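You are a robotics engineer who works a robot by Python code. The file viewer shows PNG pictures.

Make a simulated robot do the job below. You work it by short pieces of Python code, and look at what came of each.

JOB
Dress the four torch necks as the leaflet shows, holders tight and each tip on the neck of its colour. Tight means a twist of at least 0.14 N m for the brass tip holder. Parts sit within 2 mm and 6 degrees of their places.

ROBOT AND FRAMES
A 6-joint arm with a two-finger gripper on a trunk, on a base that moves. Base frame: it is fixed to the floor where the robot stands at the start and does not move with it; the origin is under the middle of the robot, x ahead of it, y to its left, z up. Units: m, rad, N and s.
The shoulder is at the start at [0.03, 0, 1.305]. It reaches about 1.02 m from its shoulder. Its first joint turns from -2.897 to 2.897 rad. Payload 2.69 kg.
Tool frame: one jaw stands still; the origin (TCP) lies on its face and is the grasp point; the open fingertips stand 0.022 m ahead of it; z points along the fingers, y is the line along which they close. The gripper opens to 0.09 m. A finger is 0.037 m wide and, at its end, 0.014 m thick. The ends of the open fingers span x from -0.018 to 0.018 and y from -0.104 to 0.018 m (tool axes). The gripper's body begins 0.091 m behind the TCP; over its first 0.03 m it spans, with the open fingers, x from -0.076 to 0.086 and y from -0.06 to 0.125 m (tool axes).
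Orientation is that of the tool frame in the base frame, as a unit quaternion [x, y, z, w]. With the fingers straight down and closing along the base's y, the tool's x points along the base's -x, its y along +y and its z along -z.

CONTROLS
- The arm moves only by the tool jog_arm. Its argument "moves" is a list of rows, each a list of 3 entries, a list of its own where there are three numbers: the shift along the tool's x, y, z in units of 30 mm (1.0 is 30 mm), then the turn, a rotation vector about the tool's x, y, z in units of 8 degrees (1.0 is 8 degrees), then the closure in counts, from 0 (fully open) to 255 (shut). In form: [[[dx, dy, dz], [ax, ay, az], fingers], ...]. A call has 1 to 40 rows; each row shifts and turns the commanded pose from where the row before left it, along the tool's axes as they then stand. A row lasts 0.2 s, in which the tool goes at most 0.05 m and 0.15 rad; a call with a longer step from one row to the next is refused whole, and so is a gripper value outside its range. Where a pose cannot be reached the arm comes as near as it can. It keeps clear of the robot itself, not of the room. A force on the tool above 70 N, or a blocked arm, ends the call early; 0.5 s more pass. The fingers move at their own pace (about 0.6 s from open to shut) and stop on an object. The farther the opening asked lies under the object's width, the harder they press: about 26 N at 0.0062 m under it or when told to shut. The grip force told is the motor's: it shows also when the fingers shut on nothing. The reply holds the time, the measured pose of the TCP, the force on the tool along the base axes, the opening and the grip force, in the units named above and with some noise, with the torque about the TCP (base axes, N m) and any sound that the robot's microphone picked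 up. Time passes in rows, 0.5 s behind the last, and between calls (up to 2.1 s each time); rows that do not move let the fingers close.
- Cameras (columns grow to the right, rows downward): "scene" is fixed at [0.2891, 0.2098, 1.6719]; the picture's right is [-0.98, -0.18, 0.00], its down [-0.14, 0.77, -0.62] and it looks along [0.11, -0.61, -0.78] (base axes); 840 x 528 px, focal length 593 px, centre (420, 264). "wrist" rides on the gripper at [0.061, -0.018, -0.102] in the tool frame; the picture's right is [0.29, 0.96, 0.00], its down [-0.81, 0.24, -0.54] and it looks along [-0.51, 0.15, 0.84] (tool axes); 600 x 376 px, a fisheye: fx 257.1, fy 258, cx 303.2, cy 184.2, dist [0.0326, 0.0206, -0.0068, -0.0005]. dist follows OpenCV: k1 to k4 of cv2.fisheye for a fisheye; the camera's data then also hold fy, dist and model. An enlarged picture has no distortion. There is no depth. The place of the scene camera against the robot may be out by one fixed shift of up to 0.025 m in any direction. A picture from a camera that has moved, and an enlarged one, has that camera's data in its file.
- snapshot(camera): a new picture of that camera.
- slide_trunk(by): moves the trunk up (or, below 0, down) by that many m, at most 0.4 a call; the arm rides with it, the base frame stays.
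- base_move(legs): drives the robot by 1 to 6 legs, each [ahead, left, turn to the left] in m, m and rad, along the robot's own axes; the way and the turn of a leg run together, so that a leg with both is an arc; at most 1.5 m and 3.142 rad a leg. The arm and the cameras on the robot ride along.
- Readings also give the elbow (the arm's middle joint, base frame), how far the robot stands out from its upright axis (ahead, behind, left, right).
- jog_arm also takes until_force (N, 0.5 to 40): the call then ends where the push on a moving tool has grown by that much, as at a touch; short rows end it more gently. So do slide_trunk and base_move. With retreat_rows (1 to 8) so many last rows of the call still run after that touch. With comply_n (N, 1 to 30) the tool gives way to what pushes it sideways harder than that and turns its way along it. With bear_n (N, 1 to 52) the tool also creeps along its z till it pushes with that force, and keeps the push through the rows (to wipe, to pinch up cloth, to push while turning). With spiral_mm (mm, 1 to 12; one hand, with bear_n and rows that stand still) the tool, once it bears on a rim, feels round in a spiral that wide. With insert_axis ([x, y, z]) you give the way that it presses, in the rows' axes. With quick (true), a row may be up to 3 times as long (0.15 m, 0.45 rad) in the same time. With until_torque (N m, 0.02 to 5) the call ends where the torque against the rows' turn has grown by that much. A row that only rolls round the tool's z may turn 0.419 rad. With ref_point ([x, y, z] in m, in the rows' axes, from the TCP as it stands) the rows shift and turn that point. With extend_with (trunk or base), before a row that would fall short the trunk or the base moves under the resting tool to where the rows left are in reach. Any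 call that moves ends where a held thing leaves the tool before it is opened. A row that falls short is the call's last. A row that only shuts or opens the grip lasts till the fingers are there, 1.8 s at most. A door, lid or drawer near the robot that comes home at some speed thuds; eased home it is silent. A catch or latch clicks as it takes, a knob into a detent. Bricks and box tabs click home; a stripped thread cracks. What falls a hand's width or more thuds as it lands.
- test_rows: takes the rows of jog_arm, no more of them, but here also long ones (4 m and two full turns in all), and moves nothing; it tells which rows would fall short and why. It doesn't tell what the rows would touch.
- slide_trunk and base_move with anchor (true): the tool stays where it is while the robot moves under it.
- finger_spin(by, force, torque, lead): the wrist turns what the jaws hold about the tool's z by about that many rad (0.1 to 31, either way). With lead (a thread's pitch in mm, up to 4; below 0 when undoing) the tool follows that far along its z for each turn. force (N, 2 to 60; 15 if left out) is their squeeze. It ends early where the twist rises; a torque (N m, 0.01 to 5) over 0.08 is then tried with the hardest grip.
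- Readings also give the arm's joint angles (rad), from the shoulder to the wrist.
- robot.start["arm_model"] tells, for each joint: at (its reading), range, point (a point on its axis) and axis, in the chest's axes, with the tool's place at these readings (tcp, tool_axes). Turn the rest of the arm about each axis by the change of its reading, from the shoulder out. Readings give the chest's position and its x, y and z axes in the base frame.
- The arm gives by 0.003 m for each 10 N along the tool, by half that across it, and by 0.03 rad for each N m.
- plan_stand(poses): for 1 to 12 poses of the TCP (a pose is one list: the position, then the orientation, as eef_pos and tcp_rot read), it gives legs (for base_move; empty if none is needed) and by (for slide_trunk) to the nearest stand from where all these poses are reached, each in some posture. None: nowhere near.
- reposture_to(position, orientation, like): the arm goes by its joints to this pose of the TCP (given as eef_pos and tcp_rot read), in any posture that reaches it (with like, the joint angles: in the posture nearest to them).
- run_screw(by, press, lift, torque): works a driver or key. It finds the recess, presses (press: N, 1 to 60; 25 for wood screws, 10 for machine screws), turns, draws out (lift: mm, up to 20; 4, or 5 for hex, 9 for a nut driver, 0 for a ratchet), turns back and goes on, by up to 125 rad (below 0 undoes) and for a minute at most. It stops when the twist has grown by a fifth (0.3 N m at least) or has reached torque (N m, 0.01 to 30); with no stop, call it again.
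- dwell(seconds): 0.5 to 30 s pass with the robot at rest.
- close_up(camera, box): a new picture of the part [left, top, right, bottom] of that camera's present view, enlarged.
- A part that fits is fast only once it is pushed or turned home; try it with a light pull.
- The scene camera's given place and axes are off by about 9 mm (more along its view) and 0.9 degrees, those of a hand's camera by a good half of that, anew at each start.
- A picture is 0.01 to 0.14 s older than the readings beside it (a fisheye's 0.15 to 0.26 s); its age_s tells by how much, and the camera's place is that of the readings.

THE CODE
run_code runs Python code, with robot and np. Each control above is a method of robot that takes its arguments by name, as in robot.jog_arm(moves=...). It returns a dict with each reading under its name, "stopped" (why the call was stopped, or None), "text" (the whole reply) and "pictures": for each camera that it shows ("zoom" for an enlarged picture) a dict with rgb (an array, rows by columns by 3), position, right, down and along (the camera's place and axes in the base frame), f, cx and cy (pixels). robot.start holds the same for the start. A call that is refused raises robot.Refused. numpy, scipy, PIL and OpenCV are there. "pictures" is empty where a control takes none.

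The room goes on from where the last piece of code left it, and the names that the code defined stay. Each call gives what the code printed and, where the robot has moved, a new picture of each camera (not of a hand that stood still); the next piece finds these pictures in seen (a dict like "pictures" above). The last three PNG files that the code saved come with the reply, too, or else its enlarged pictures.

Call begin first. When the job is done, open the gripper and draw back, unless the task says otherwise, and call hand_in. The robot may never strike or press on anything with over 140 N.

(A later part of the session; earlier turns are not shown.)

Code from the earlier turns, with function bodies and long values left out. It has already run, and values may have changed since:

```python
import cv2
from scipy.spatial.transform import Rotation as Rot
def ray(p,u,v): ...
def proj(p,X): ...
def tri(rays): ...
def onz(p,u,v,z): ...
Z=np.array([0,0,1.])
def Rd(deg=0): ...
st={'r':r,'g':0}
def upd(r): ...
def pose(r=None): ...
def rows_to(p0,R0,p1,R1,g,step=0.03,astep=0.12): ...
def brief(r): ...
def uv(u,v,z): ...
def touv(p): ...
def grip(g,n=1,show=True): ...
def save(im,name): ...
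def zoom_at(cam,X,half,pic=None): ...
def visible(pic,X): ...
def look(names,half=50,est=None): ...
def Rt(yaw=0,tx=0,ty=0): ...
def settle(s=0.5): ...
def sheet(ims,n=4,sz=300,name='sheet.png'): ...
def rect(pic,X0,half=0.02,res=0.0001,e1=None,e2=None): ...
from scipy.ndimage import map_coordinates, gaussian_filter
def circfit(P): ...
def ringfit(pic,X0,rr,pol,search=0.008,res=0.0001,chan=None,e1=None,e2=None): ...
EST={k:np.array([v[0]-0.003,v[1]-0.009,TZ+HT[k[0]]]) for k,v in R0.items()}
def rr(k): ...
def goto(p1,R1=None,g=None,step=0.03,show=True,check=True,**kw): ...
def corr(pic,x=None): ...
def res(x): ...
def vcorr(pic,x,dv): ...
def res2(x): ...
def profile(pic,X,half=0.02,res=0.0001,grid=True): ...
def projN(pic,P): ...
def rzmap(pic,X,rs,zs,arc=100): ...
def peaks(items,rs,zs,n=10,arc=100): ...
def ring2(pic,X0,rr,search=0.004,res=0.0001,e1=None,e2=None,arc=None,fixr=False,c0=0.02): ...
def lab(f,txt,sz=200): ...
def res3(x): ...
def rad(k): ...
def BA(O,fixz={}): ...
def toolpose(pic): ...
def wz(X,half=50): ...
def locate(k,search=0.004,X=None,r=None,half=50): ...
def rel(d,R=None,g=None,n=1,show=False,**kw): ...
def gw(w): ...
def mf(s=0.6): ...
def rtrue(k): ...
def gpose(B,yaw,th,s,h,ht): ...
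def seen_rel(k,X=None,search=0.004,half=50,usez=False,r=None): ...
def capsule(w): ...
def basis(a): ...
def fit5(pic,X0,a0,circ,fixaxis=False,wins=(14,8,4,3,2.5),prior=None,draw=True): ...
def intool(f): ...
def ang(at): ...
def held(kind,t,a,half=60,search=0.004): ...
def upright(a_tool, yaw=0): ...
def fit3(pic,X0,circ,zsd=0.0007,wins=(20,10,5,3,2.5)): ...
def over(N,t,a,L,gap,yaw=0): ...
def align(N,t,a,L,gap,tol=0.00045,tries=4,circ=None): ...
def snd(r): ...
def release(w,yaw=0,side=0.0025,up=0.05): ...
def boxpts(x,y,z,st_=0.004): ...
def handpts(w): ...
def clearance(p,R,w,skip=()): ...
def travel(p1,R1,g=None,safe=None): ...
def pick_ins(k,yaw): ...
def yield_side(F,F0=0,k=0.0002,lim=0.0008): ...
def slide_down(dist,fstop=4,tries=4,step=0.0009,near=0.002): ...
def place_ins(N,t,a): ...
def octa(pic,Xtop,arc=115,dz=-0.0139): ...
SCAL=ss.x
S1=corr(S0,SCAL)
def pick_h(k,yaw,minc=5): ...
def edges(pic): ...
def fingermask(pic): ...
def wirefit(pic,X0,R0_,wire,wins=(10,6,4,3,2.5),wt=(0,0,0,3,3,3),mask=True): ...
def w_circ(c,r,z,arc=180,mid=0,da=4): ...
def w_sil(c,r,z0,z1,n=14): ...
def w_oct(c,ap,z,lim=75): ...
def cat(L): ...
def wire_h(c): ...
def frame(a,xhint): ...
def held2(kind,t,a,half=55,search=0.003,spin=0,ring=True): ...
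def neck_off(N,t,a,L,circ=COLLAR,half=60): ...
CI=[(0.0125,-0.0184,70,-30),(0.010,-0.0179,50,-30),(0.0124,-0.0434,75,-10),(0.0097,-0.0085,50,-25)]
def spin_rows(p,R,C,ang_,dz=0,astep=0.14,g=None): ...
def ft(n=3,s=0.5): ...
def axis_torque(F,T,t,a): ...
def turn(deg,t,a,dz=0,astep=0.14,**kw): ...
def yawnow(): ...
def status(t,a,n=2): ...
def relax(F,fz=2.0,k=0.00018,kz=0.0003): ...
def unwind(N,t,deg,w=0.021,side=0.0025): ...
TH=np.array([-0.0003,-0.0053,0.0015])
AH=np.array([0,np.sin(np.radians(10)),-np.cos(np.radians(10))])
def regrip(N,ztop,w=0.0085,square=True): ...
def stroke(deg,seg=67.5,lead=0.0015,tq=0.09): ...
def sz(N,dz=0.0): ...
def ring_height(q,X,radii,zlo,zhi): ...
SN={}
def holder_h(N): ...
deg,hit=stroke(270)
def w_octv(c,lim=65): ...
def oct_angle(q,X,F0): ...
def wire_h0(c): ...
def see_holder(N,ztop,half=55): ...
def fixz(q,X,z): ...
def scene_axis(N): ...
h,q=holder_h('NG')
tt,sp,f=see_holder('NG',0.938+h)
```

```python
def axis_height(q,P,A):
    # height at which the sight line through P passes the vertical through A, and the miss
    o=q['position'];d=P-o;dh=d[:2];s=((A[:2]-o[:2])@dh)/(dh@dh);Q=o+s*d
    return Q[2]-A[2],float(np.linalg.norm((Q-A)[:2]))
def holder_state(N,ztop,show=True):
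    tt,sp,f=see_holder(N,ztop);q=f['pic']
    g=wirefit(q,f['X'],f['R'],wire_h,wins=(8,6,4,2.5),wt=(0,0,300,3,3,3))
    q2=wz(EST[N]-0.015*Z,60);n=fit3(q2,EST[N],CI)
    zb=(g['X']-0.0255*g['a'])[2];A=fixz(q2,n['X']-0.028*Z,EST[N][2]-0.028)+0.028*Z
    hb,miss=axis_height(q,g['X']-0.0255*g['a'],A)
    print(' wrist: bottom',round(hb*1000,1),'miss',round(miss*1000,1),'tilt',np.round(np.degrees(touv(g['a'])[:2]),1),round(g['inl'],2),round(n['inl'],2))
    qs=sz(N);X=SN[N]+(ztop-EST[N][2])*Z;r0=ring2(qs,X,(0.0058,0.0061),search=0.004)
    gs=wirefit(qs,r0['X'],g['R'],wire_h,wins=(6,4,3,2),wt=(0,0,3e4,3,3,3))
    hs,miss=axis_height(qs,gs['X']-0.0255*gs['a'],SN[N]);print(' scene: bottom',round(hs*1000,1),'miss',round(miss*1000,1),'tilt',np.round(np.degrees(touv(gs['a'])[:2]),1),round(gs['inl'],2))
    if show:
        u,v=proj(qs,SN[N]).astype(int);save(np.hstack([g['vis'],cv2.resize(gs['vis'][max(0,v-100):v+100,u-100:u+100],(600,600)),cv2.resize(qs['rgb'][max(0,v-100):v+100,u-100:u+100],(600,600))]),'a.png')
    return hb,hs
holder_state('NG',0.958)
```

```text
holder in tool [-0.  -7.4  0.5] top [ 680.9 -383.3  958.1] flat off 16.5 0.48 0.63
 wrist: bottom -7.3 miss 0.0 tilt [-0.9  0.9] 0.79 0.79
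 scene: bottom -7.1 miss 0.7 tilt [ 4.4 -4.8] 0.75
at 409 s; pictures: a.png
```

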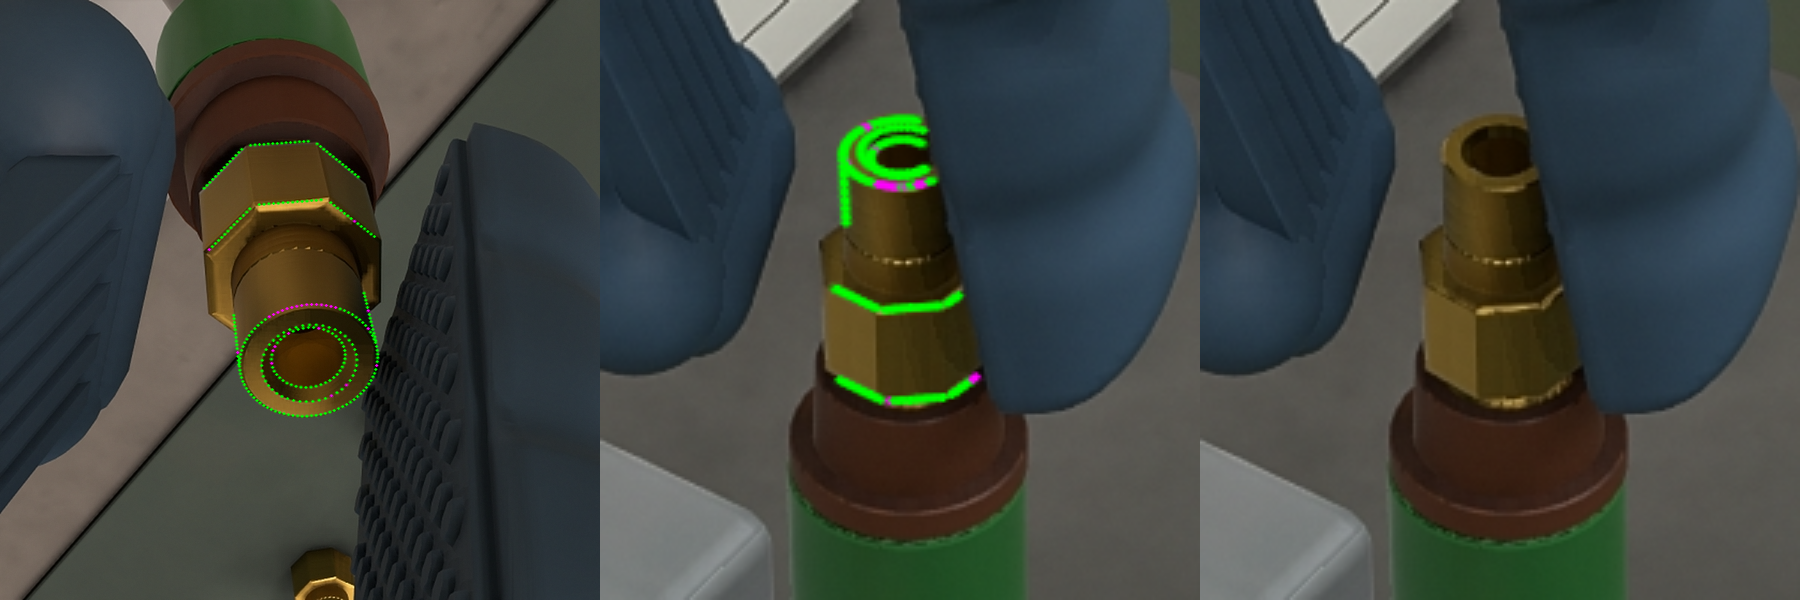

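```python
f=regrip('NG',0.9565)
F,T=status(TH,AH,1)
deg,hit=stroke(270,seg=45);print(deg,hit)
status(TH,AH,4)
q=wz(EST['NG'],50);save(q['rgb'],'a.png')
```

```text
holder in tool [ 0.  -7.4  0.4] top [ 681.  -383.3  958.2] flat off 15.5 0.49 0.68
yaw 129 F [0.4 1.3 1.1] T [-0.01  0.04  0.03] Tz 0.025 top [ 682.9 -382.7  958.1] w 0.0117 gf 11.0
yaw 84 F [3.7 0.8 1.8] T [ 0.04  0.04 -0.01] Tz -0.022 top [ 682.4 -382.1  958.9] w 0.0117 gf 11.1
yaw 39 F [-0.4  1.2  0. ] T [0.11 0.04 0.  ] Tz -0.000 top [ 682.9 -381.9  957.3] w 0.0117 gf 11.4
yaw -6 F [-2.7  2.6  2. ] T [0.1  0.02 0.  ] Tz 0.018 top [ 681.7 -383.1  957.8] w 0.0112 gf 11.6
yaw -51 F [ 3.9 -2.4  0.4] T [ 0.   -0.05  0.02] Tz 0.002 top [ 681.3 -382.5  957.4] w 0.0112 gf 10.7
yaw -96 F [ 1.1  1.8 -0.5] T [ 0.01 -0.05  0.01] Tz 0.020 top [ 682.7 -381.   956.7] w 0.0112 gf 11.7
yaw -142 F [ 2.3 -1.6  0.3] T [-0.06 -0.05 -0.04] Tz -0.032 top [ 683.7 -381.9  956.8] w 0.0112 gf 10.9
270 False
yaw -141 F [ 1.8 -2.2 -0.1] T [-0.06 -0.05  0.  ] Tz 0.010 top [ 683.7 -381.9  956.8] w 0.0112 gf 11.2
at 430 s; pictures: scene, wrist, a.png
```

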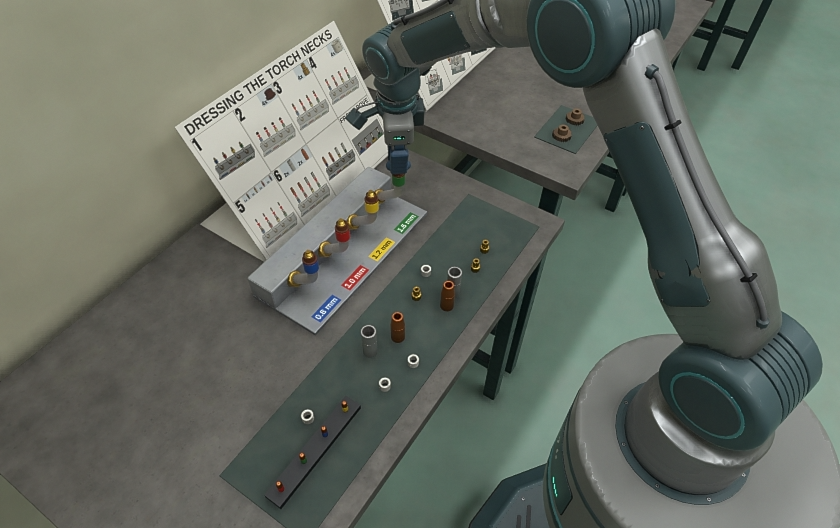

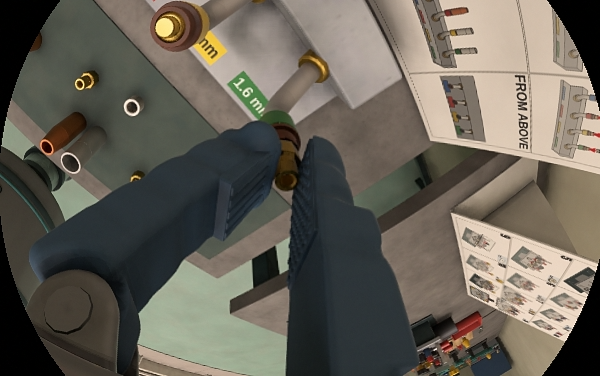

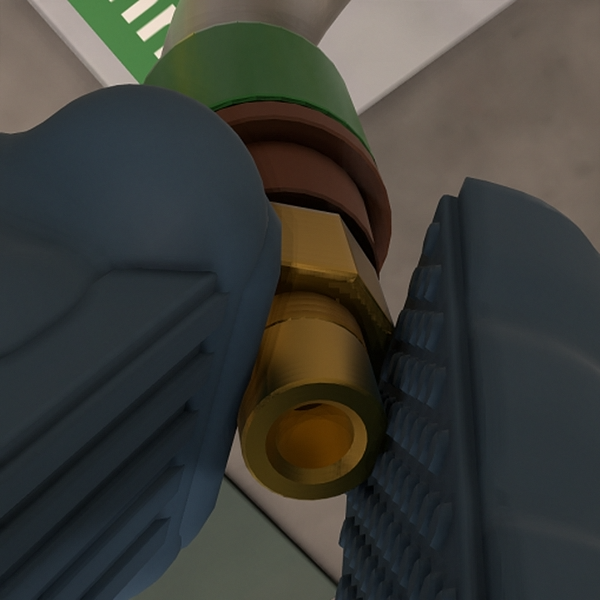

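```python
def unwind(N,t,deg,w=0.023,side=0.003,lift=0.023):
    p,R=pose();C=p+R@t;yh=R[:,1]*[1,1,0];yh/=np.linalg.norm(yh)
    grip(gw(w),show=False);rel(yh*side);rel(lift*Z,n=3)
    r=upd(robot.jog_arm(moves=spin_rows(p+yh*side,R,C,np.radians(deg),0,0.145)))
    if r['stopped']:print(r['stopped']);raise RuntimeError('stop on unwinding')
    settle();X=np.array([*EST[N][:2],C[2]]);f=ring2(wz(X,50),X,(0.0058,0.0061),search=0.004);q=f['pic']
    p,R=pose();e=f['X']-q['tp']-R@(t+[0,-side,0]);print(' back down',np.round(touv(e)*1000,1),round(f['score'],2))
    assert np.hypot(*e[:2])<0.004 and f['score']>0.6
    rel(e*[1,1,0]);r=rel(e*[0,0,1],n=6,until_force=4);settle()
    if r['stopped']:print(r['stopped']);raise RuntimeError('touch on descent')
unwind('NG',TH,270)
holder_state('NG',0.9565)
```

```text
back down [  0.6  -1.1 -22.2] 0.93
holder in tool [-2.  -8.2  2.8] top [ 681.  -381.   955.3] flat off 1.5 0.48 0.66
 wrist: bottom -8.8 miss 0.1 tilt [-2.6  0.8] 0.78 0.82
 scene: bottom -7.7 miss 0.0 tilt [ 2.5 -4.5] 0.83
at 442 s; pictures: scene, wrist, a.png
```

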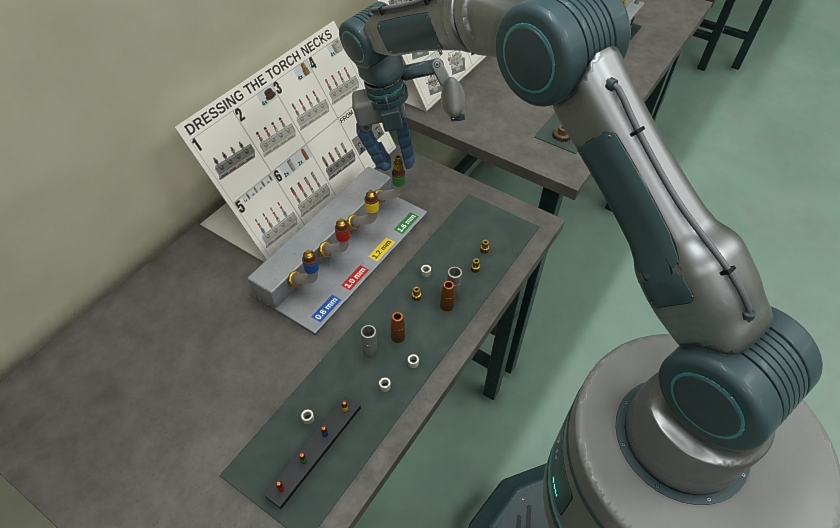

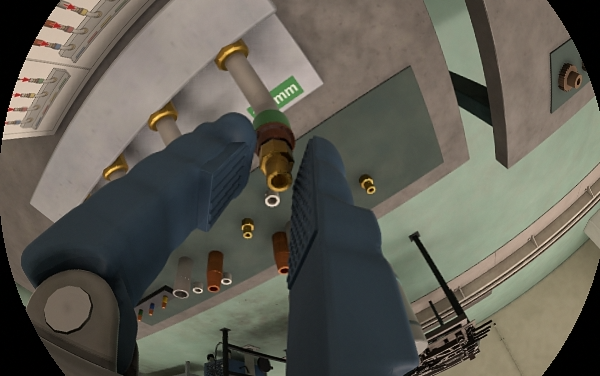

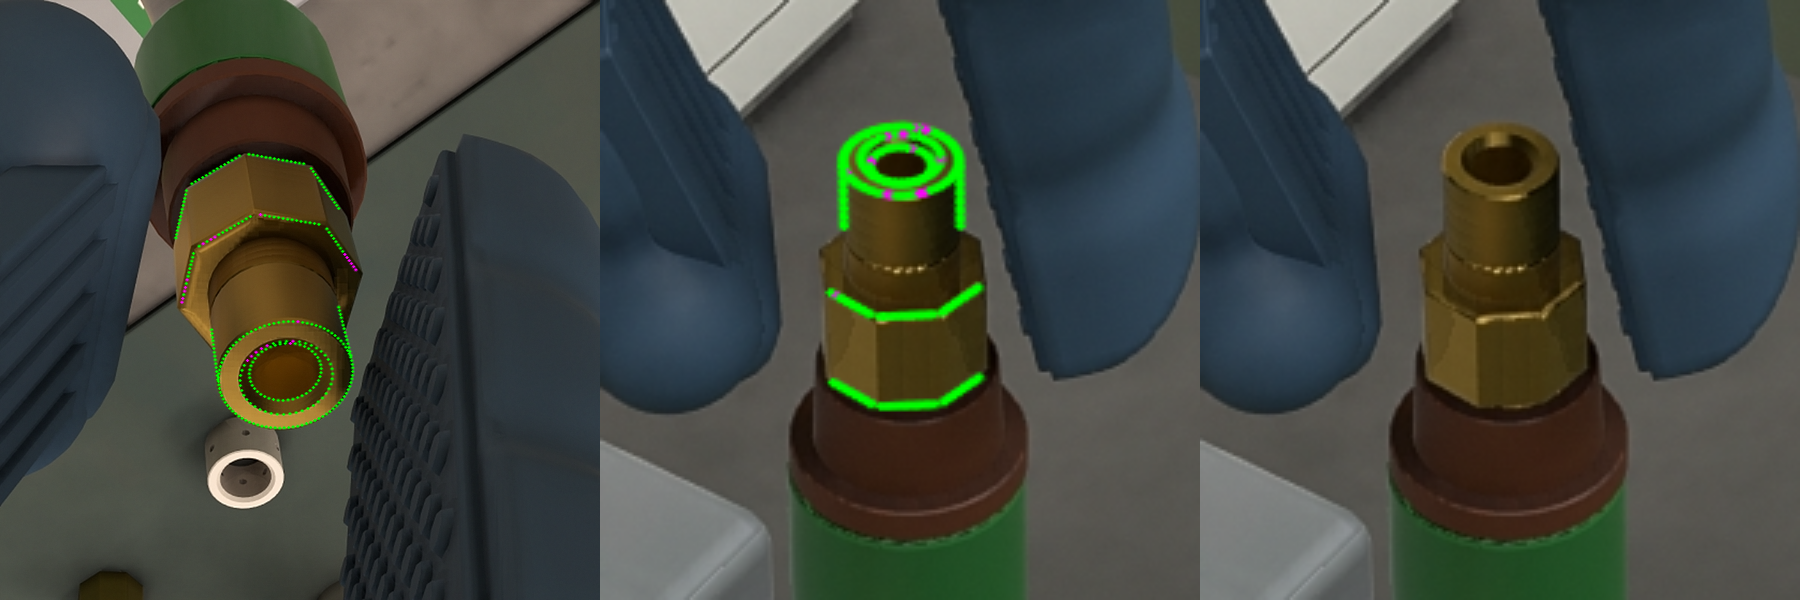

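```python
f=regrip('NG',0.956)
F,T=status(TH,AH,1)
deg,hit=stroke(270,seg=45);print(deg,hit)
status(TH,AH,4)
q=wz(EST['NG'],50);save(q['rgb'],'a.png')
```

```text
holder in tool [-1.6 -8.3  2.1] top [ 681.4 -381.3  955.9] flat off 1.5 0.49 0.65
yaw 130 F [0.1 0.3 2. ] T [-0.08  0.04  0.01] Tz 0.009 top [ 682.1 -382.3  956.2] w 0.0115 gf 13.0
yaw 85 F [ 2.2 -0.   1.4] T [0.04 0.02 0.01] Tz 0.006 top [ 683.5 -381.5  956.1] w 0.0115 gf 12.5
yaw 41 F [3.  3.2 2.3] T [0.13 0.04 0.06] Tz 0.040 top [ 682.9 -383.5  955.4] w 0.0115 gf 12.6
yaw -5 F [-0.6  2.5  0.2] T [0.08 0.01 0.  ] Tz 0.008 top [ 682.1 -381.9  956.1] w 0.0115 gf 12.3
yaw -50 F [0.  0.  0.1] T [-0.02 -0.06 -0.01] Tz -0.010 top [ 681.9 -383.2  954.9] w 0.0115 gf 12.7
yaw -94 F [-0.4 -0.6 -0.4] T [-0.05 -0.07 -0.01] Tz -0.013 top [ 682.4 -381.4  955.7] w 0.0115 gf 12.0
yaw -140 F [ 0.9 -3.1  0.4] T [-0.03 -0.03  0.01] Tz 0.009 top [ 683.1 -381.7  956.2] w 0.0114 gf 12.2
270 False
yaw -140 F [ 0.7 -3.2  0.7] T [-0.06 -0.02  0.  ] Tz -0.002 top [ 683.1 -381.7  956.2] w 0.0114 gf 11.8
at 461 s; pictures: scene, wrist, a.png
```

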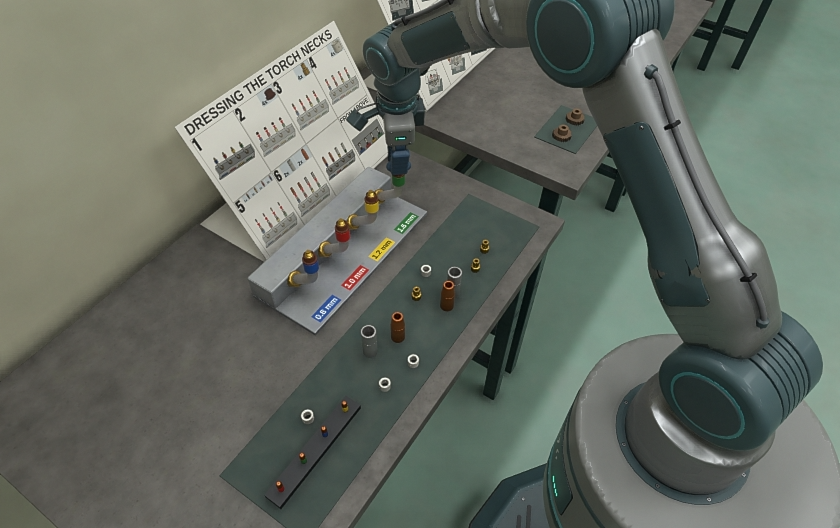

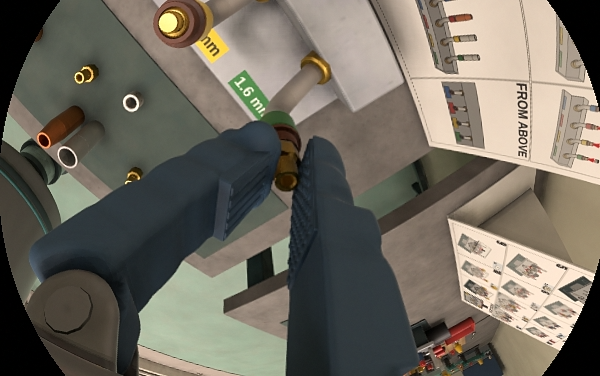

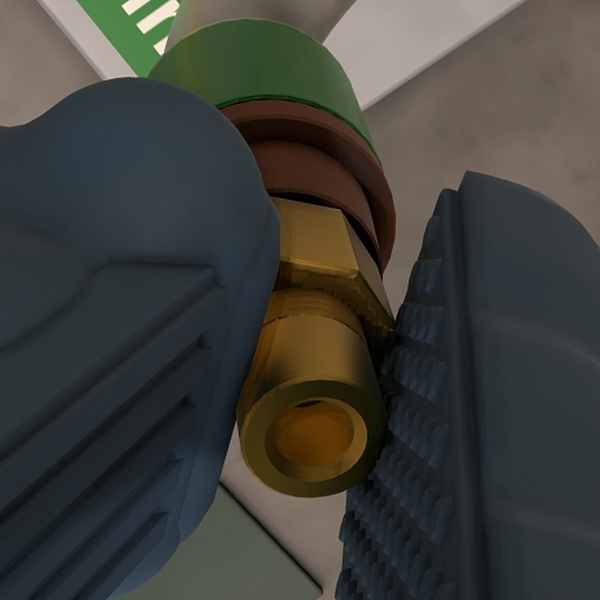

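```python
unwind('NG',TH,270)
holder_state('NG',0.9552)
```

```text
back down [  0.1  -1.2 -20.3] 0.93
holder in tool [-1.4 -8.7  4.2] top [ 680.4 -383.5  953.7] flat off 0.5 0.44 0.72
 wrist: bottom -10.0 miss 0.1 tilt [-2.4  0.7] 0.79 0.78
 scene: bottom -8.7 miss 0.1 tilt [ 2.6 -4.3] 0.85
at 474 s; pictures: scene, wrist, a.png
```

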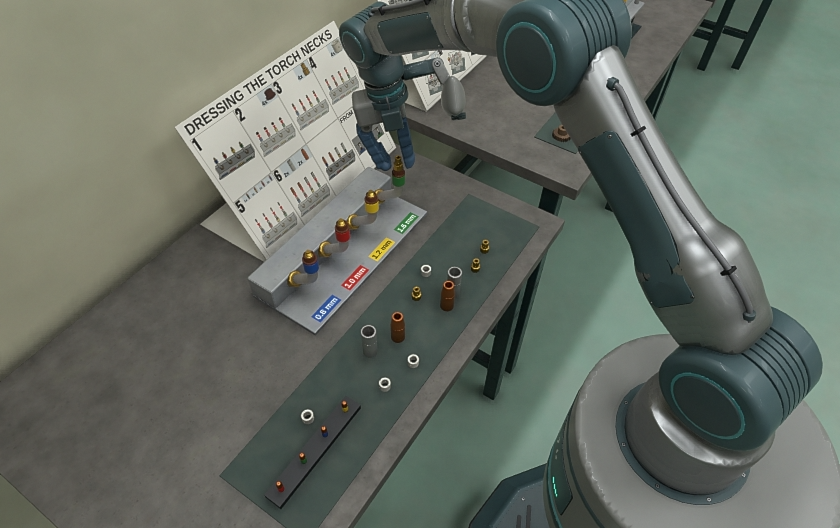

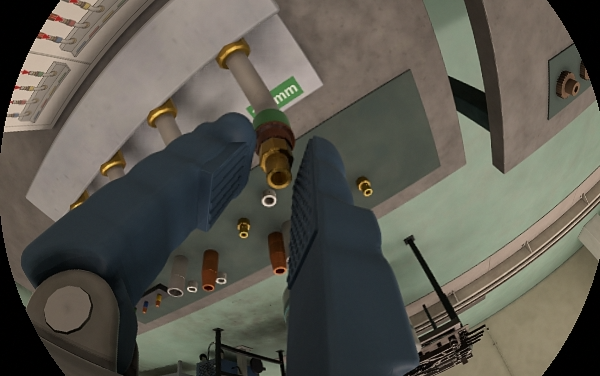

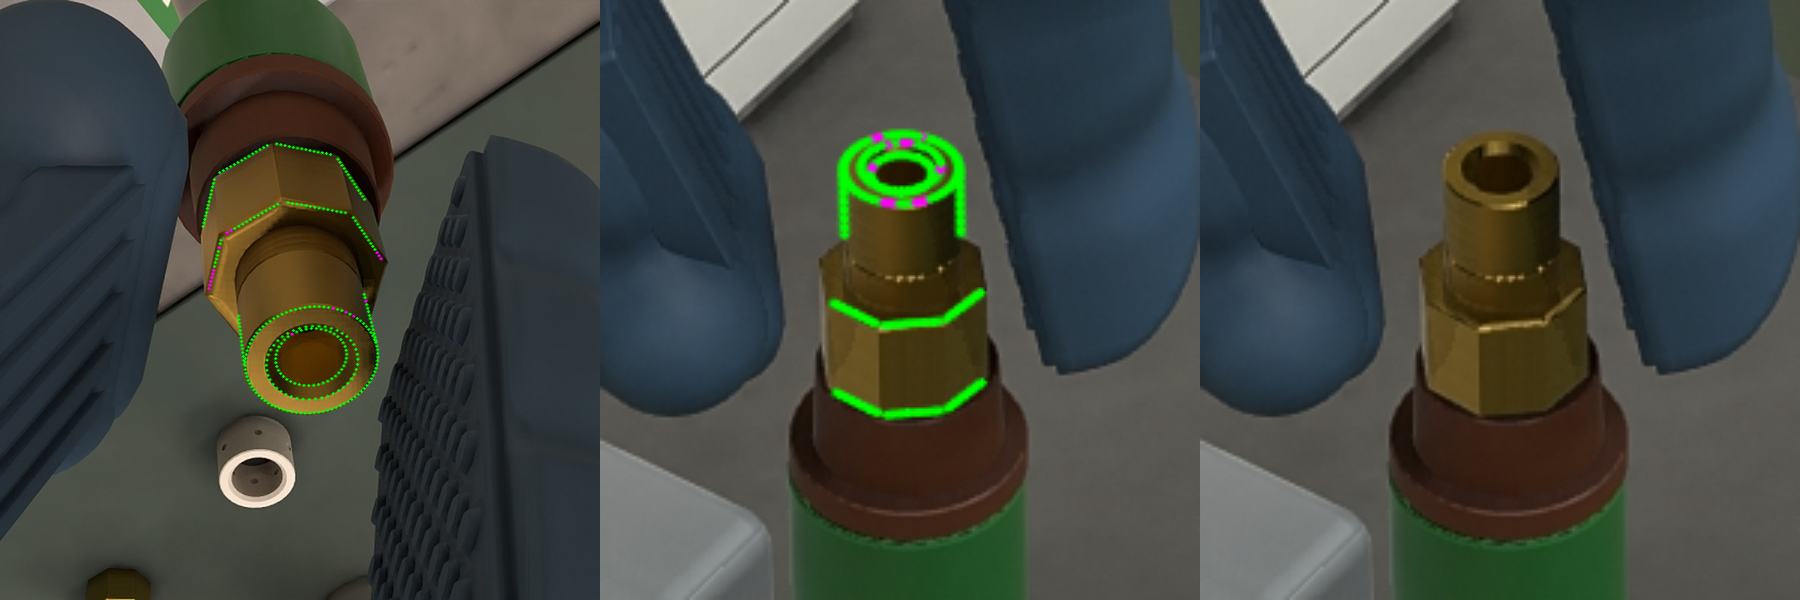

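```python
f=regrip('NG',0.9548)
F,T=status(TH,AH,1)
deg,hit=stroke(270,seg=30);print(deg,hit)
status(TH,AH,4)
q=wz(EST['NG'],50);save(q['rgb'],'a.png')
```

```text
holder in tool [-1.6 -8.7  4.4] top [ 680.3 -383.4  953.5] flat off 0.5 0.46 0.74
yaw 131 F [1.5 1.5 1.3] T [-0.04 -0.01  0.04] Tz 0.036 top [ 682.8 -382.   954.4] w 0.0122 gf 14.5
yaw 101 F [2.2 2.  0.3] T [-0.01  0.    0.02] Tz 0.008 top [ 681.2 -381.7  953.5] w 0.0122 gf 14.3
yaw 71 F [ 2.8  2.4 -0.5] T [0.02 0.02 0.06] Tz 0.042 top [ 682.6 -380.9  954.8] w 0.0116 gf 14.3
yaw 41 F [-0.4 -2.4  1.7] T [0.01 0.01 0.02] Tz 0.026 top [ 681.3 -381.7  952.9] w 0.0119 gf 14.4
yaw 38 F [ 1.4 -0.2  2.1] T [ 0.08 -0.05  0.01] Tz 0.004 top [ 681.5 -381.7  953.3] w 0.0117 gf 13.6
['stopped in row 2: the torque grew by the amount asked; the commanded pose is now the measured one']
92.9139498408748 True
yaw 38 F [ 1.6 -0.2  2.3] T [ 0.06 -0.03 -0.02] Tz -0.028 top [ 681.5 -381.7  953.3] w 0.0117 gf 14.0
at 486 s; pictures: scene, wrist, a.png
```

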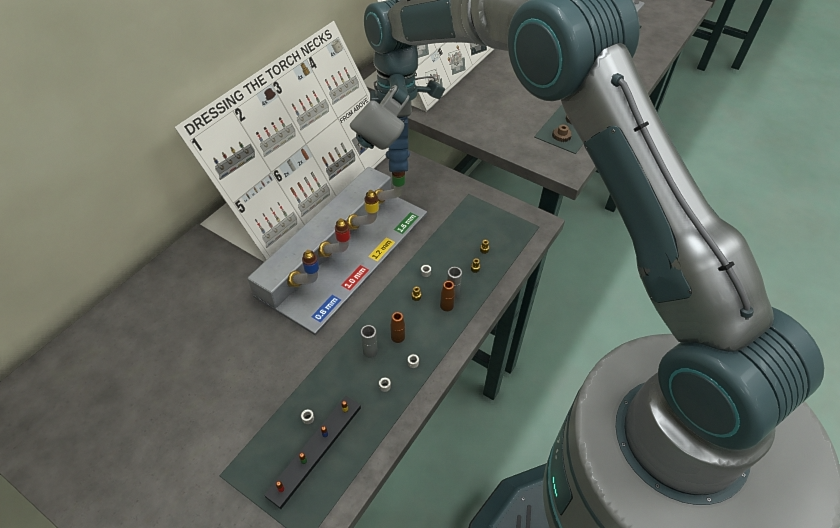

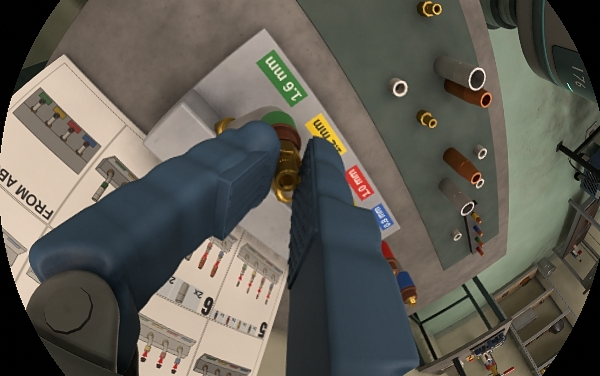

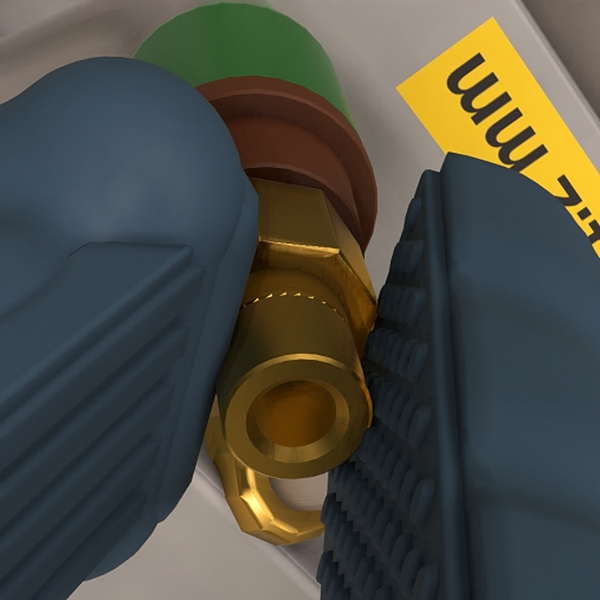

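```python
def twist(n=4):
    F,T=ft(n);return axis_torque(F,T,TH,AH),F
def tighten(target=0.22,step=2.0,maxdeg=40):
    done=0;hist=[]
    while done<maxdeg:
        r=turn(-step,TH,AH);done+=step;s=snd(r)
        tz,F=twist(3);hist.append(tz);print(f" {done:.0f} deg yaw {yawnow():.1f} Tz {tz:.3f} F {np.round(F,1)} w {st['r']['gripper_width']} gf {st['r']['grasp_force']}",s)
        if tz>target-0.02:
            tz,F=twist(8);print('  mean',round(tz,3))
            if tz>target-0.025:return tz
        if np.linalg.norm(F[:2])>4 or abs(F[2])>4: relax(F,0.5)
    return None
grip(255,n=2);F,T=status(TH,AH,2);relax(F,0.5);status(TH,AH,3)
print(tighten(maxdeg=24))
q=wz(EST['NG'],50);save(q['rgb'],'a.png')
```

```text
t=487.1 p=[0.4744, -0.6148, 0.9557] F=[0.8, 1.6, 3.4] T=[0.1, -0.01, 0.02] w=0.0117 gf=26.1 stop=None
yaw 38 F [0.8 0.8 2.1] T [ 0.14 -0.02  0.02] Tz 0.010 top [ 681.5 -381.8  953.2] w 0.0114 gf 26.1
yaw 38 F [0.7 0.5 0.1] T [ 0.11 -0.05  0.01] Tz 0.003 top [ 681.5 -381.8  953.2] w 0.0114 gf 26.0
 2 deg yaw 35.9 Tz 0.064 F [-1.4 -2.9 -0. ] w 0.0114 gf 26.1 []
 4 deg yaw 34.0 Tz 0.047 F [-1.5 -2.7  0.2] w 0.0114 gf 26.3 []
 6 deg yaw 32.1 Tz 0.047 F [-1.6 -2.6 -0.1] w 0.0114 gf 25.6 []
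 8 deg yaw 29.9 Tz 0.080 F [ 1.2 -2.4 -0.2] w 0.0114 gf 26.2 []
 10 deg yaw 27.8 Tz 0.071 F [-0.4 -2.8  0.2] w 0.0114 gf 25.8 []
 12 deg yaw 26.1 Tz 0.062 F [ 1.3 -2.5 -0. ] w 0.0114 gf 25.8 []
 14 deg yaw 24.1 Tz 0.054 F [-1.3 -2.9  0.1] w 0.0114 gf 26.1 []
 16 deg yaw 21.7 Tz 0.072 F [-1.6 -3.   0. ] w 0.0116 gf 25.8 []
 18 deg yaw 19.8 Tz 0.068 F [-1.7 -3.5 -0. ] w 0.0116 gf 26.3 []
 20 deg yaw 17.9 Tz 0.058 F [1.2 0.1 1.9] w 0.0115 gf 25.4 []
 22 deg yaw 16.1 Tz 0.076 F [-1.9 -0.   1.8] w 0.0115 gf 26.0 []
 24 deg yaw 13.9 Tz 0.063 F [-3.3  0.1  2.6] w 0.011 gf 26.0 []
None
at 513 s; pictures: scene, wrist, a.png
```

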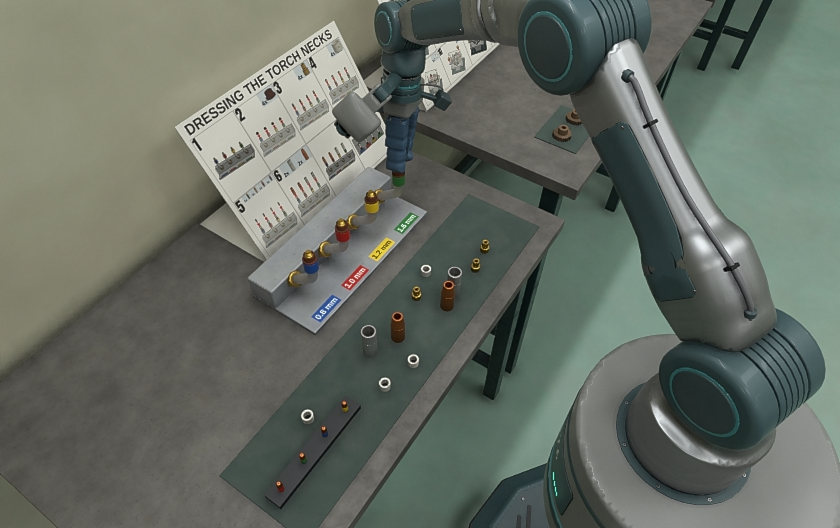

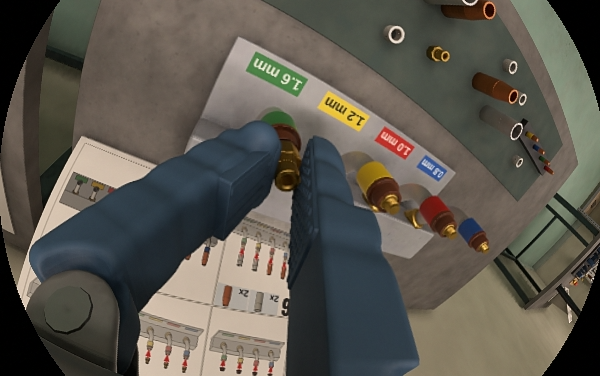

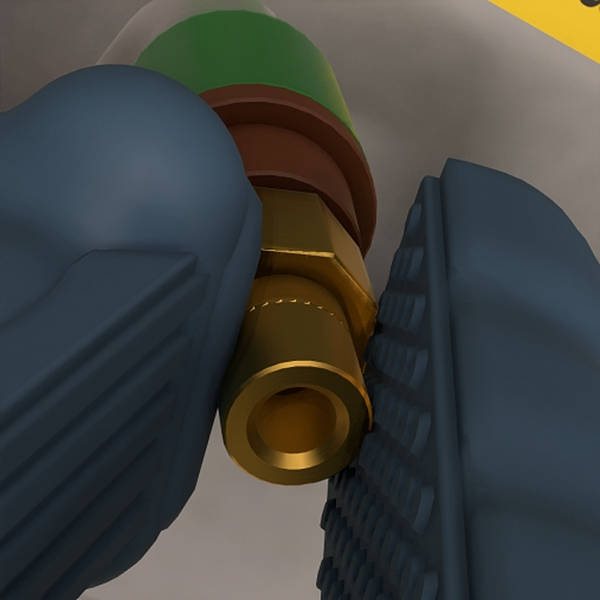

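```python
print(tighten(step=6,maxdeg=108))
q=wz(EST['NG'],50);save(q['rgb'],'a.png')
```

```text
6 deg yaw 7.9 Tz 0.077 F [-0.1  0.   2. ] w 0.0112 gf 26.3 []
 12 deg yaw 2.0 Tz 0.078 F [1.2 0.4 2. ] w 0.0118 gf 26.0 []
 18 deg yaw -4.2 Tz 0.057 F [0.7 0.3 2.1] w 0.0118 gf 25.9 []
 24 deg yaw -10.1 Tz 0.085 F [-1.   1.5  3. ] w 0.0118 gf 26.2 []
 30 deg yaw -16.0 Tz -0.002 F [1.4 1.2 3.9] w 0.0118 gf 26.2 []
 36 deg yaw -22.4 Tz -0.002 F [1.1 2.7 2.3] w 0.0116 gf 26.6 []
 42 deg yaw -28.0 Tz -0.020 F [-0.7 -2.5  2.1] w 0.0113 gf 25.8 []
 48 deg yaw -34.1 Tz 0.061 F [-3.1 -0.4  1.4] w 0.0113 gf 26.2 []
 54 deg yaw -40.3 Tz 0.105 F [-2.5 -0.2  2. ] w 0.0113 gf 25.1 []
 60 deg yaw -46.1 Tz 0.059 F [ 1.2 -1.2  2.1] w 0.0115 gf 25.9 []
 66 deg yaw -52.1 Tz 0.064 F [ 1.  -0.3  2. ] w 0.0115 gf 26.3 []
 72 deg yaw -57.9 Tz 0.062 F [-0.1  1.8  3.7] w 0.0117 gf 26.1 []
 78 deg yaw -64.6 Tz -0.016 F [0.7 0.9 4. ] w 0.0117 gf 25.9 []
 84 deg yaw -70.3 Tz 0.010 F [0.3 0.7 4. ] w 0.0113 gf 25.9 []
 90 deg yaw -76.2 Tz 0.019 F [-2.7  1.4  4.5] w 0.0113 gf 25.5 []
 96 deg yaw -81.9 Tz 0.065 F [-0.1 -0.4 -0.9] w 0.0113 gf 26.5 []
 102 deg yaw -88.1 Tz 0.074 F [-1.  -0.2 -1.1] w 0.0113 gf 26.2 []
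 108 deg yaw -94.0 Tz 0.060 F [-0.8  0.3  1.4] w 0.0116 gf 26.2 []
None
at 551 s; pictures: scene, wrist, a.png
```

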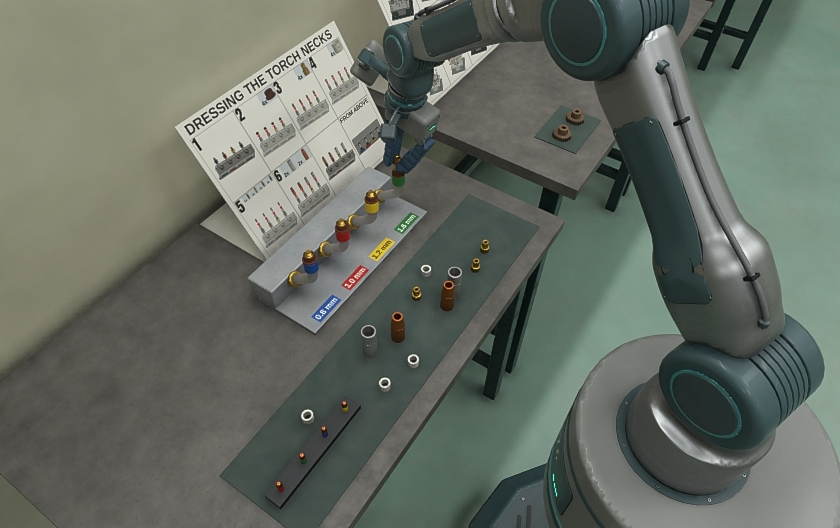

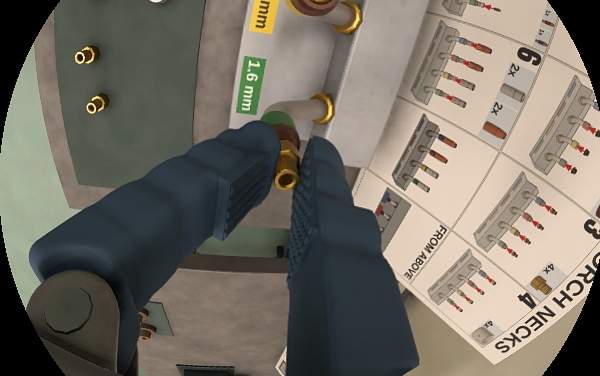

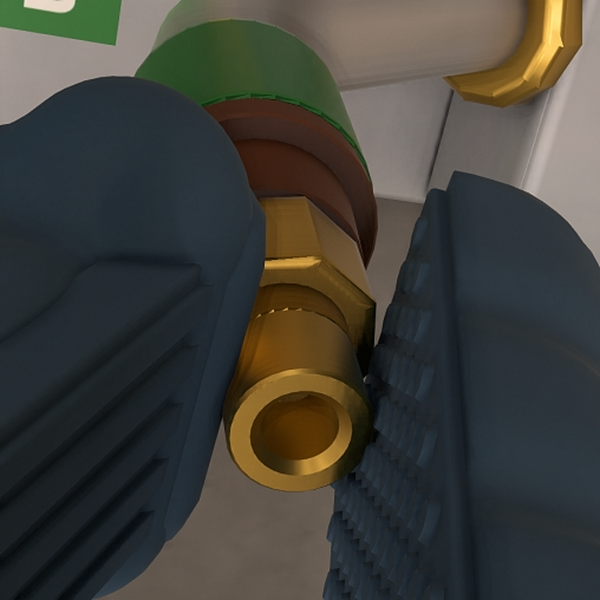

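```python
unwind('NG',TH,180)
holder_state('NG',0.9545)
def regrip(N,ztop,w=0.0085,tilt=10,T=None,square=True):
    T=TH if T is None else T
    tt,sp,f=see_holder(N,ztop)
    if f['inl']<0.5: save(f['vis'],'bad.png');raise RuntimeError('poor fit')
    p,R=pose();y=yawnow()+(sp if square else 0);R1=Rt(y,-tilt);C=p+R@tt
    p1=C-R1@(T+[0,-0.0007,0])
    if p[2]-p1[2]>0.002:
        goto([p1[0],p1[1],p[2]],R1,show=False,step=0.004)
        r=rel([0,0,p1[2]-p[2]],n=int((p[2]-p1[2])/0.0008)+1,until_force=3)
        if r['stopped']:print('touch',r['eef_pos'],p1);rel([0,0,0.0007])
    else: goto(p1,R1,show=False,step=0.004)
    grip(gw(w) if w>0 else 255,n=2,show=False);F,T_=ft(1);relax(F,0.5);return f
THI,AHI=TH.copy(),AH.copy()
TLO=np.array([-0.0003,-0.0058,-0.0042]);ALO=np.array([0,np.sin(np.radians(7)),-np.cos(np.radians(7))])
TH,AH=TLO,ALO
f=regrip('NG',0.9545,w=0,tilt=7)
status(TH,AH,3)
q=wz(EST['NG']+0.005*Z,50);save(q['rgb'],'b.png')
```

```text
back down [ -0.   -2.6 -19.3] 0.93
holder in tool [-2.3 -9.3  3.8] top [ 681.9 -381.9  955.6] flat off 14.5 0.49 0.8
 wrist: bottom -9.4 miss 0.0 tilt [-0.4  1. ] 0.92 0.87
 scene: bottom -8.8 miss 0.3 tilt [ 0.2 -2.8] 0.87
holder in tool [-2.4 -9.3  3.8] top [ 681.9 -381.8  955.5] flat off 14.5 0.5 0.79
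touch [0.4701, -0.6181, 0.9572] [ 0.4694 -0.6196  0.9508]
yaw 100 F [ 1.9  0.  -0.1] T [0.04 0.2  0.02] Tz 0.014 top [ 683.  -382.3  961.4] w 0.0114 gf 26.0
at 568 s; pictures: scene, wrist, a.png, b.png
```

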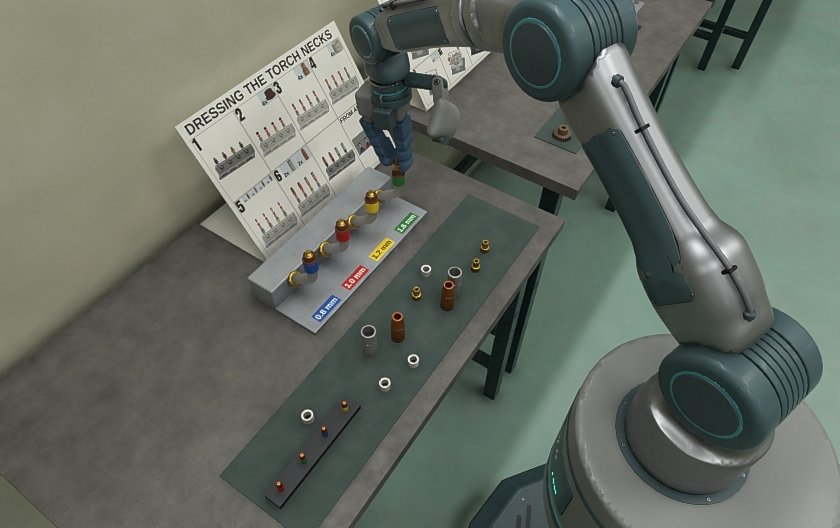

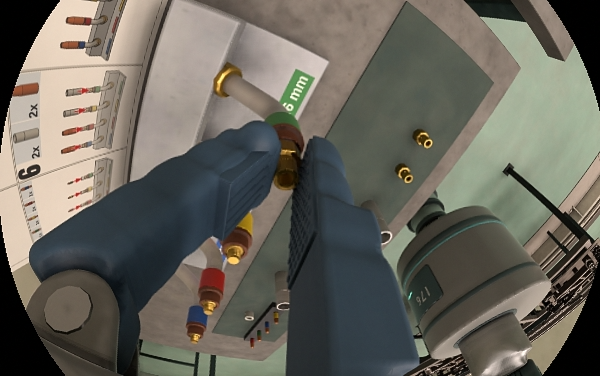

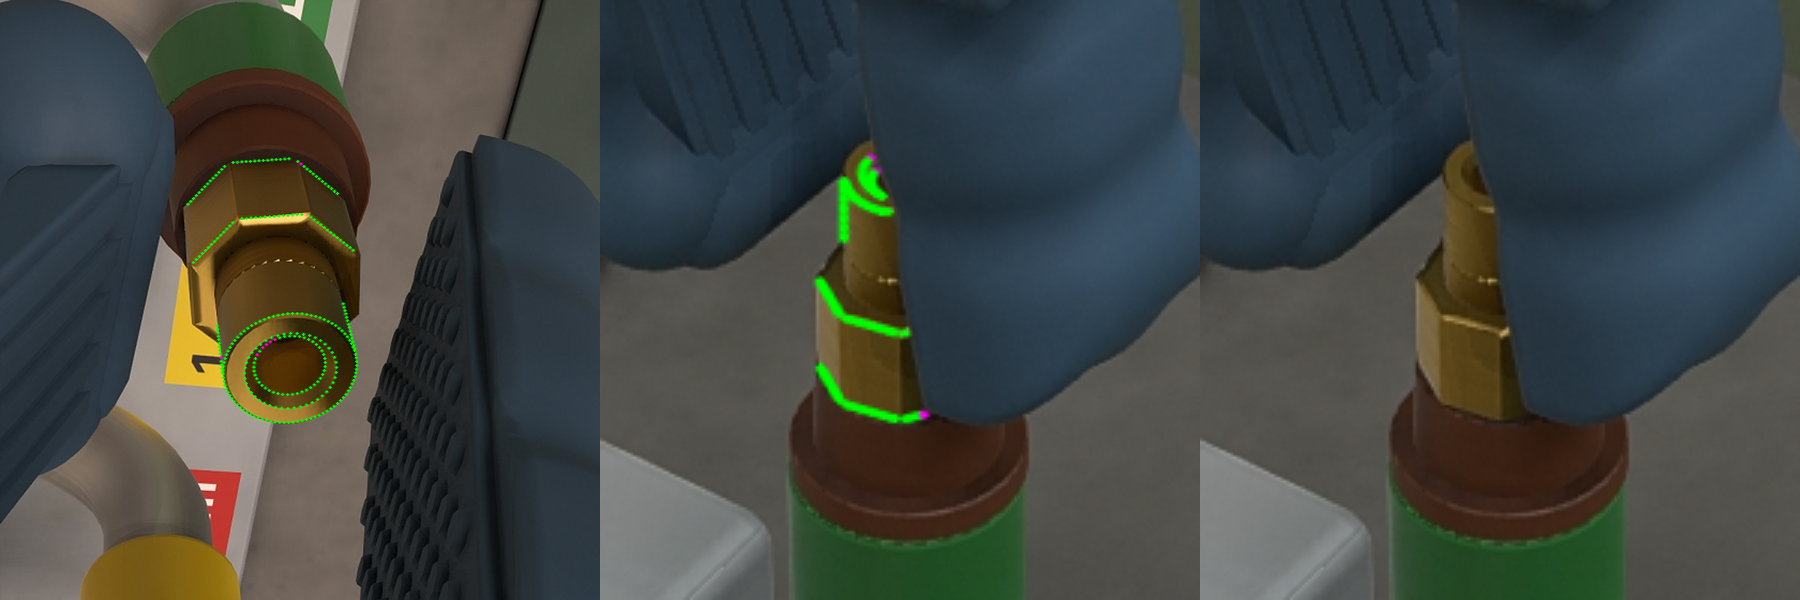

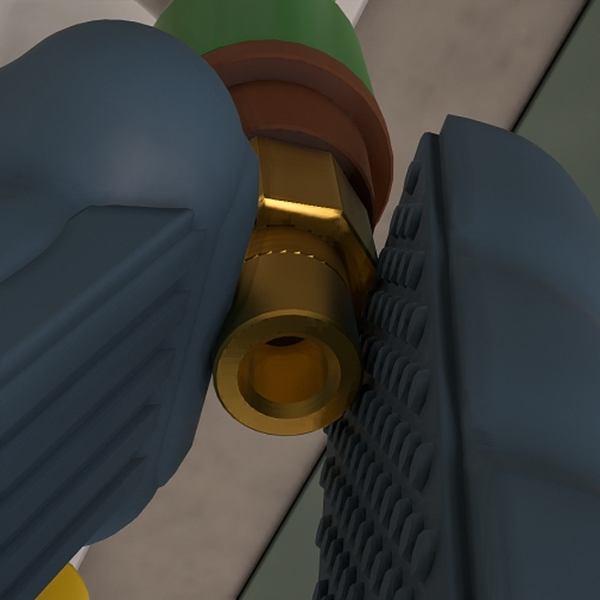

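```python
def regrip(N,ztop,w=0.0085,tilt=10,T=None,square=True):
    T=TH if T is None else T
    tt,sp,f=see_holder(N,ztop)
    if f['inl']<0.5: save(f['vis'],'bad.png');raise RuntimeError('poor fit')
    p,R=pose();y=yawnow()+(sp if square else 0);R1=Rt(y,-tilt);C=p+R@tt;yh=Rd(y)[:,1]
    p1=C-R1@T+0.003*yh
    goto([p1[0],p1[1],p[2]],R1,show=False,step=0.004)
    if abs(p[2]-p1[2])>0.001:
        r=rel([0,0,p1[2]-p[2]],n=int(abs(p[2]-p1[2])/0.001)+1,until_force=3)
        if r['stopped']:print('touch',r['eef_pos'],p1);rel([0,0,0.0007])
    rel(-0.0024*yh,n=2)
    grip(gw(w) if w>0 else 255,n=2,show=False);F,T_=ft(1);relax(F,0.5);return f
grip(gw(0.024));rel(Rd(yawnow())[:,1]*0.003);settle()
f=regrip('NG',0.9545,w=0,tilt=7)
status(TH,AH,3)
q=wz(EST['NG']+0.005*Z,50);save(q['rgb'],'b.png')
```

```text
t=568.2 p=[0.4708, -0.6195, 0.9574] F=[-1.3, 0.0, 2.3] T=[-0.01, 0.08, 0.01] w=0.0243 gf=0.0 stop=None
holder in tool [-0.1 -8.4  1.6] top [ 682.4 -382.6  956. ] flat off -0.5 0.49 0.75
yaw 100 F [ 1.1  1.3 -0.3] T [0.05 0.03 0.  ] Tz -0.006 top [ 681.5 -381.8  955.5] w 0.0151 gf 25.6
at 576 s; pictures: scene, wrist, b.png
```

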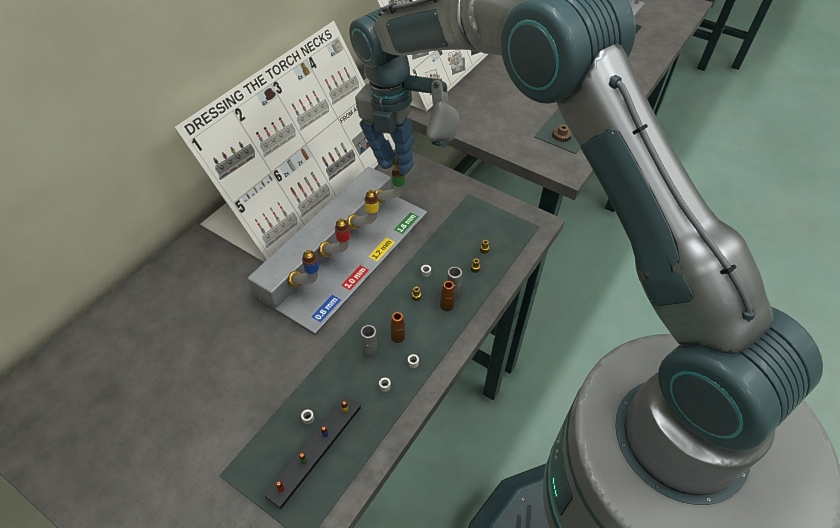

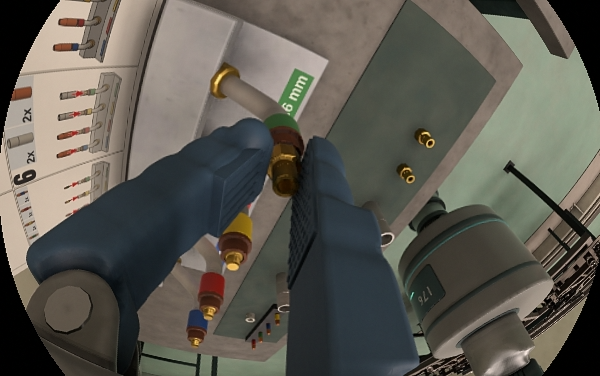

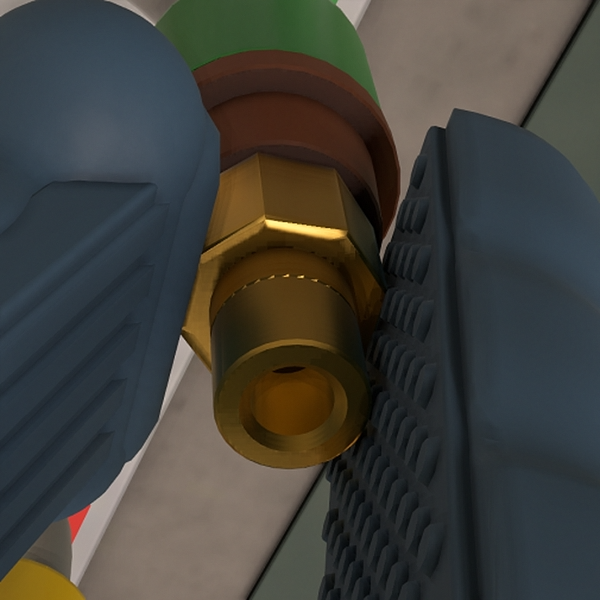

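```python
print(tighten(step=3,maxdeg=45))
q=wz(EST['NG']+0.005*Z,50);save(q['rgb'],'b.png')
```

```text
3 deg yaw 96.9 Tz 0.077 F [ 1.7 -1.6  0. ] w 0.0151 gf 25.9 []
 6 deg yaw 93.9 Tz 0.107 F [0.6 0.9 1.3] w 0.0151 gf 25.8 []
 9 deg yaw 91.1 Tz 0.103 F [3.2 2.4 1.9] w 0.0151 gf 26.2 []
 12 deg yaw 88.1 Tz 0.096 F [3.4 2.1 1.4] w 0.0157 gf 26.0 []
 15 deg yaw 84.9 Tz 0.112 F [0.5 1.8 1.8] w 0.0157 gf 25.9 []
 18 deg yaw 82.1 Tz 0.069 F [ 1.6 -1.2  2.5] w 0.0157 gf 25.1 []
 21 deg yaw 79.0 Tz 0.093 F [0.8 0.9 4.3] w 0.0157 gf 25.8 []
 24 deg yaw 76.0 Tz 0.078 F [1.  1.6 1.9] w 0.0157 gf 25.5 []
 27 deg yaw 73.1 Tz 0.097 F [-1.4  2.3  2.4] w 0.0151 gf 26.0 []
 30 deg yaw 69.6 Tz 0.074 F [0.4 2.3 4.3] w 0.015 gf 25.7 []
 33 deg yaw 66.9 Tz 0.040 F [ 2.4 -2.9  2. ] w 0.0122 gf 25.7 []
 36 deg yaw 63.9 Tz 0.039 F [ 0.8 -4.6  3.2] w 0.0122 gf 26.2 []
 39 deg yaw 60.6 Tz 0.004 F [ 3.4 -3.2 -1.3] w 0.0122 gf 26.3 []
 42 deg yaw 58.0 Tz -0.015 F [1.9 0.5 1.5] w 0.0118 gf 25.9 []
 45 deg yaw 54.8 Tz 0.025 F [2.6 0.5 1.9] w 0.0118 gf 25.6 []
None
at 609 s; pictures: scene, wrist, b.png
```

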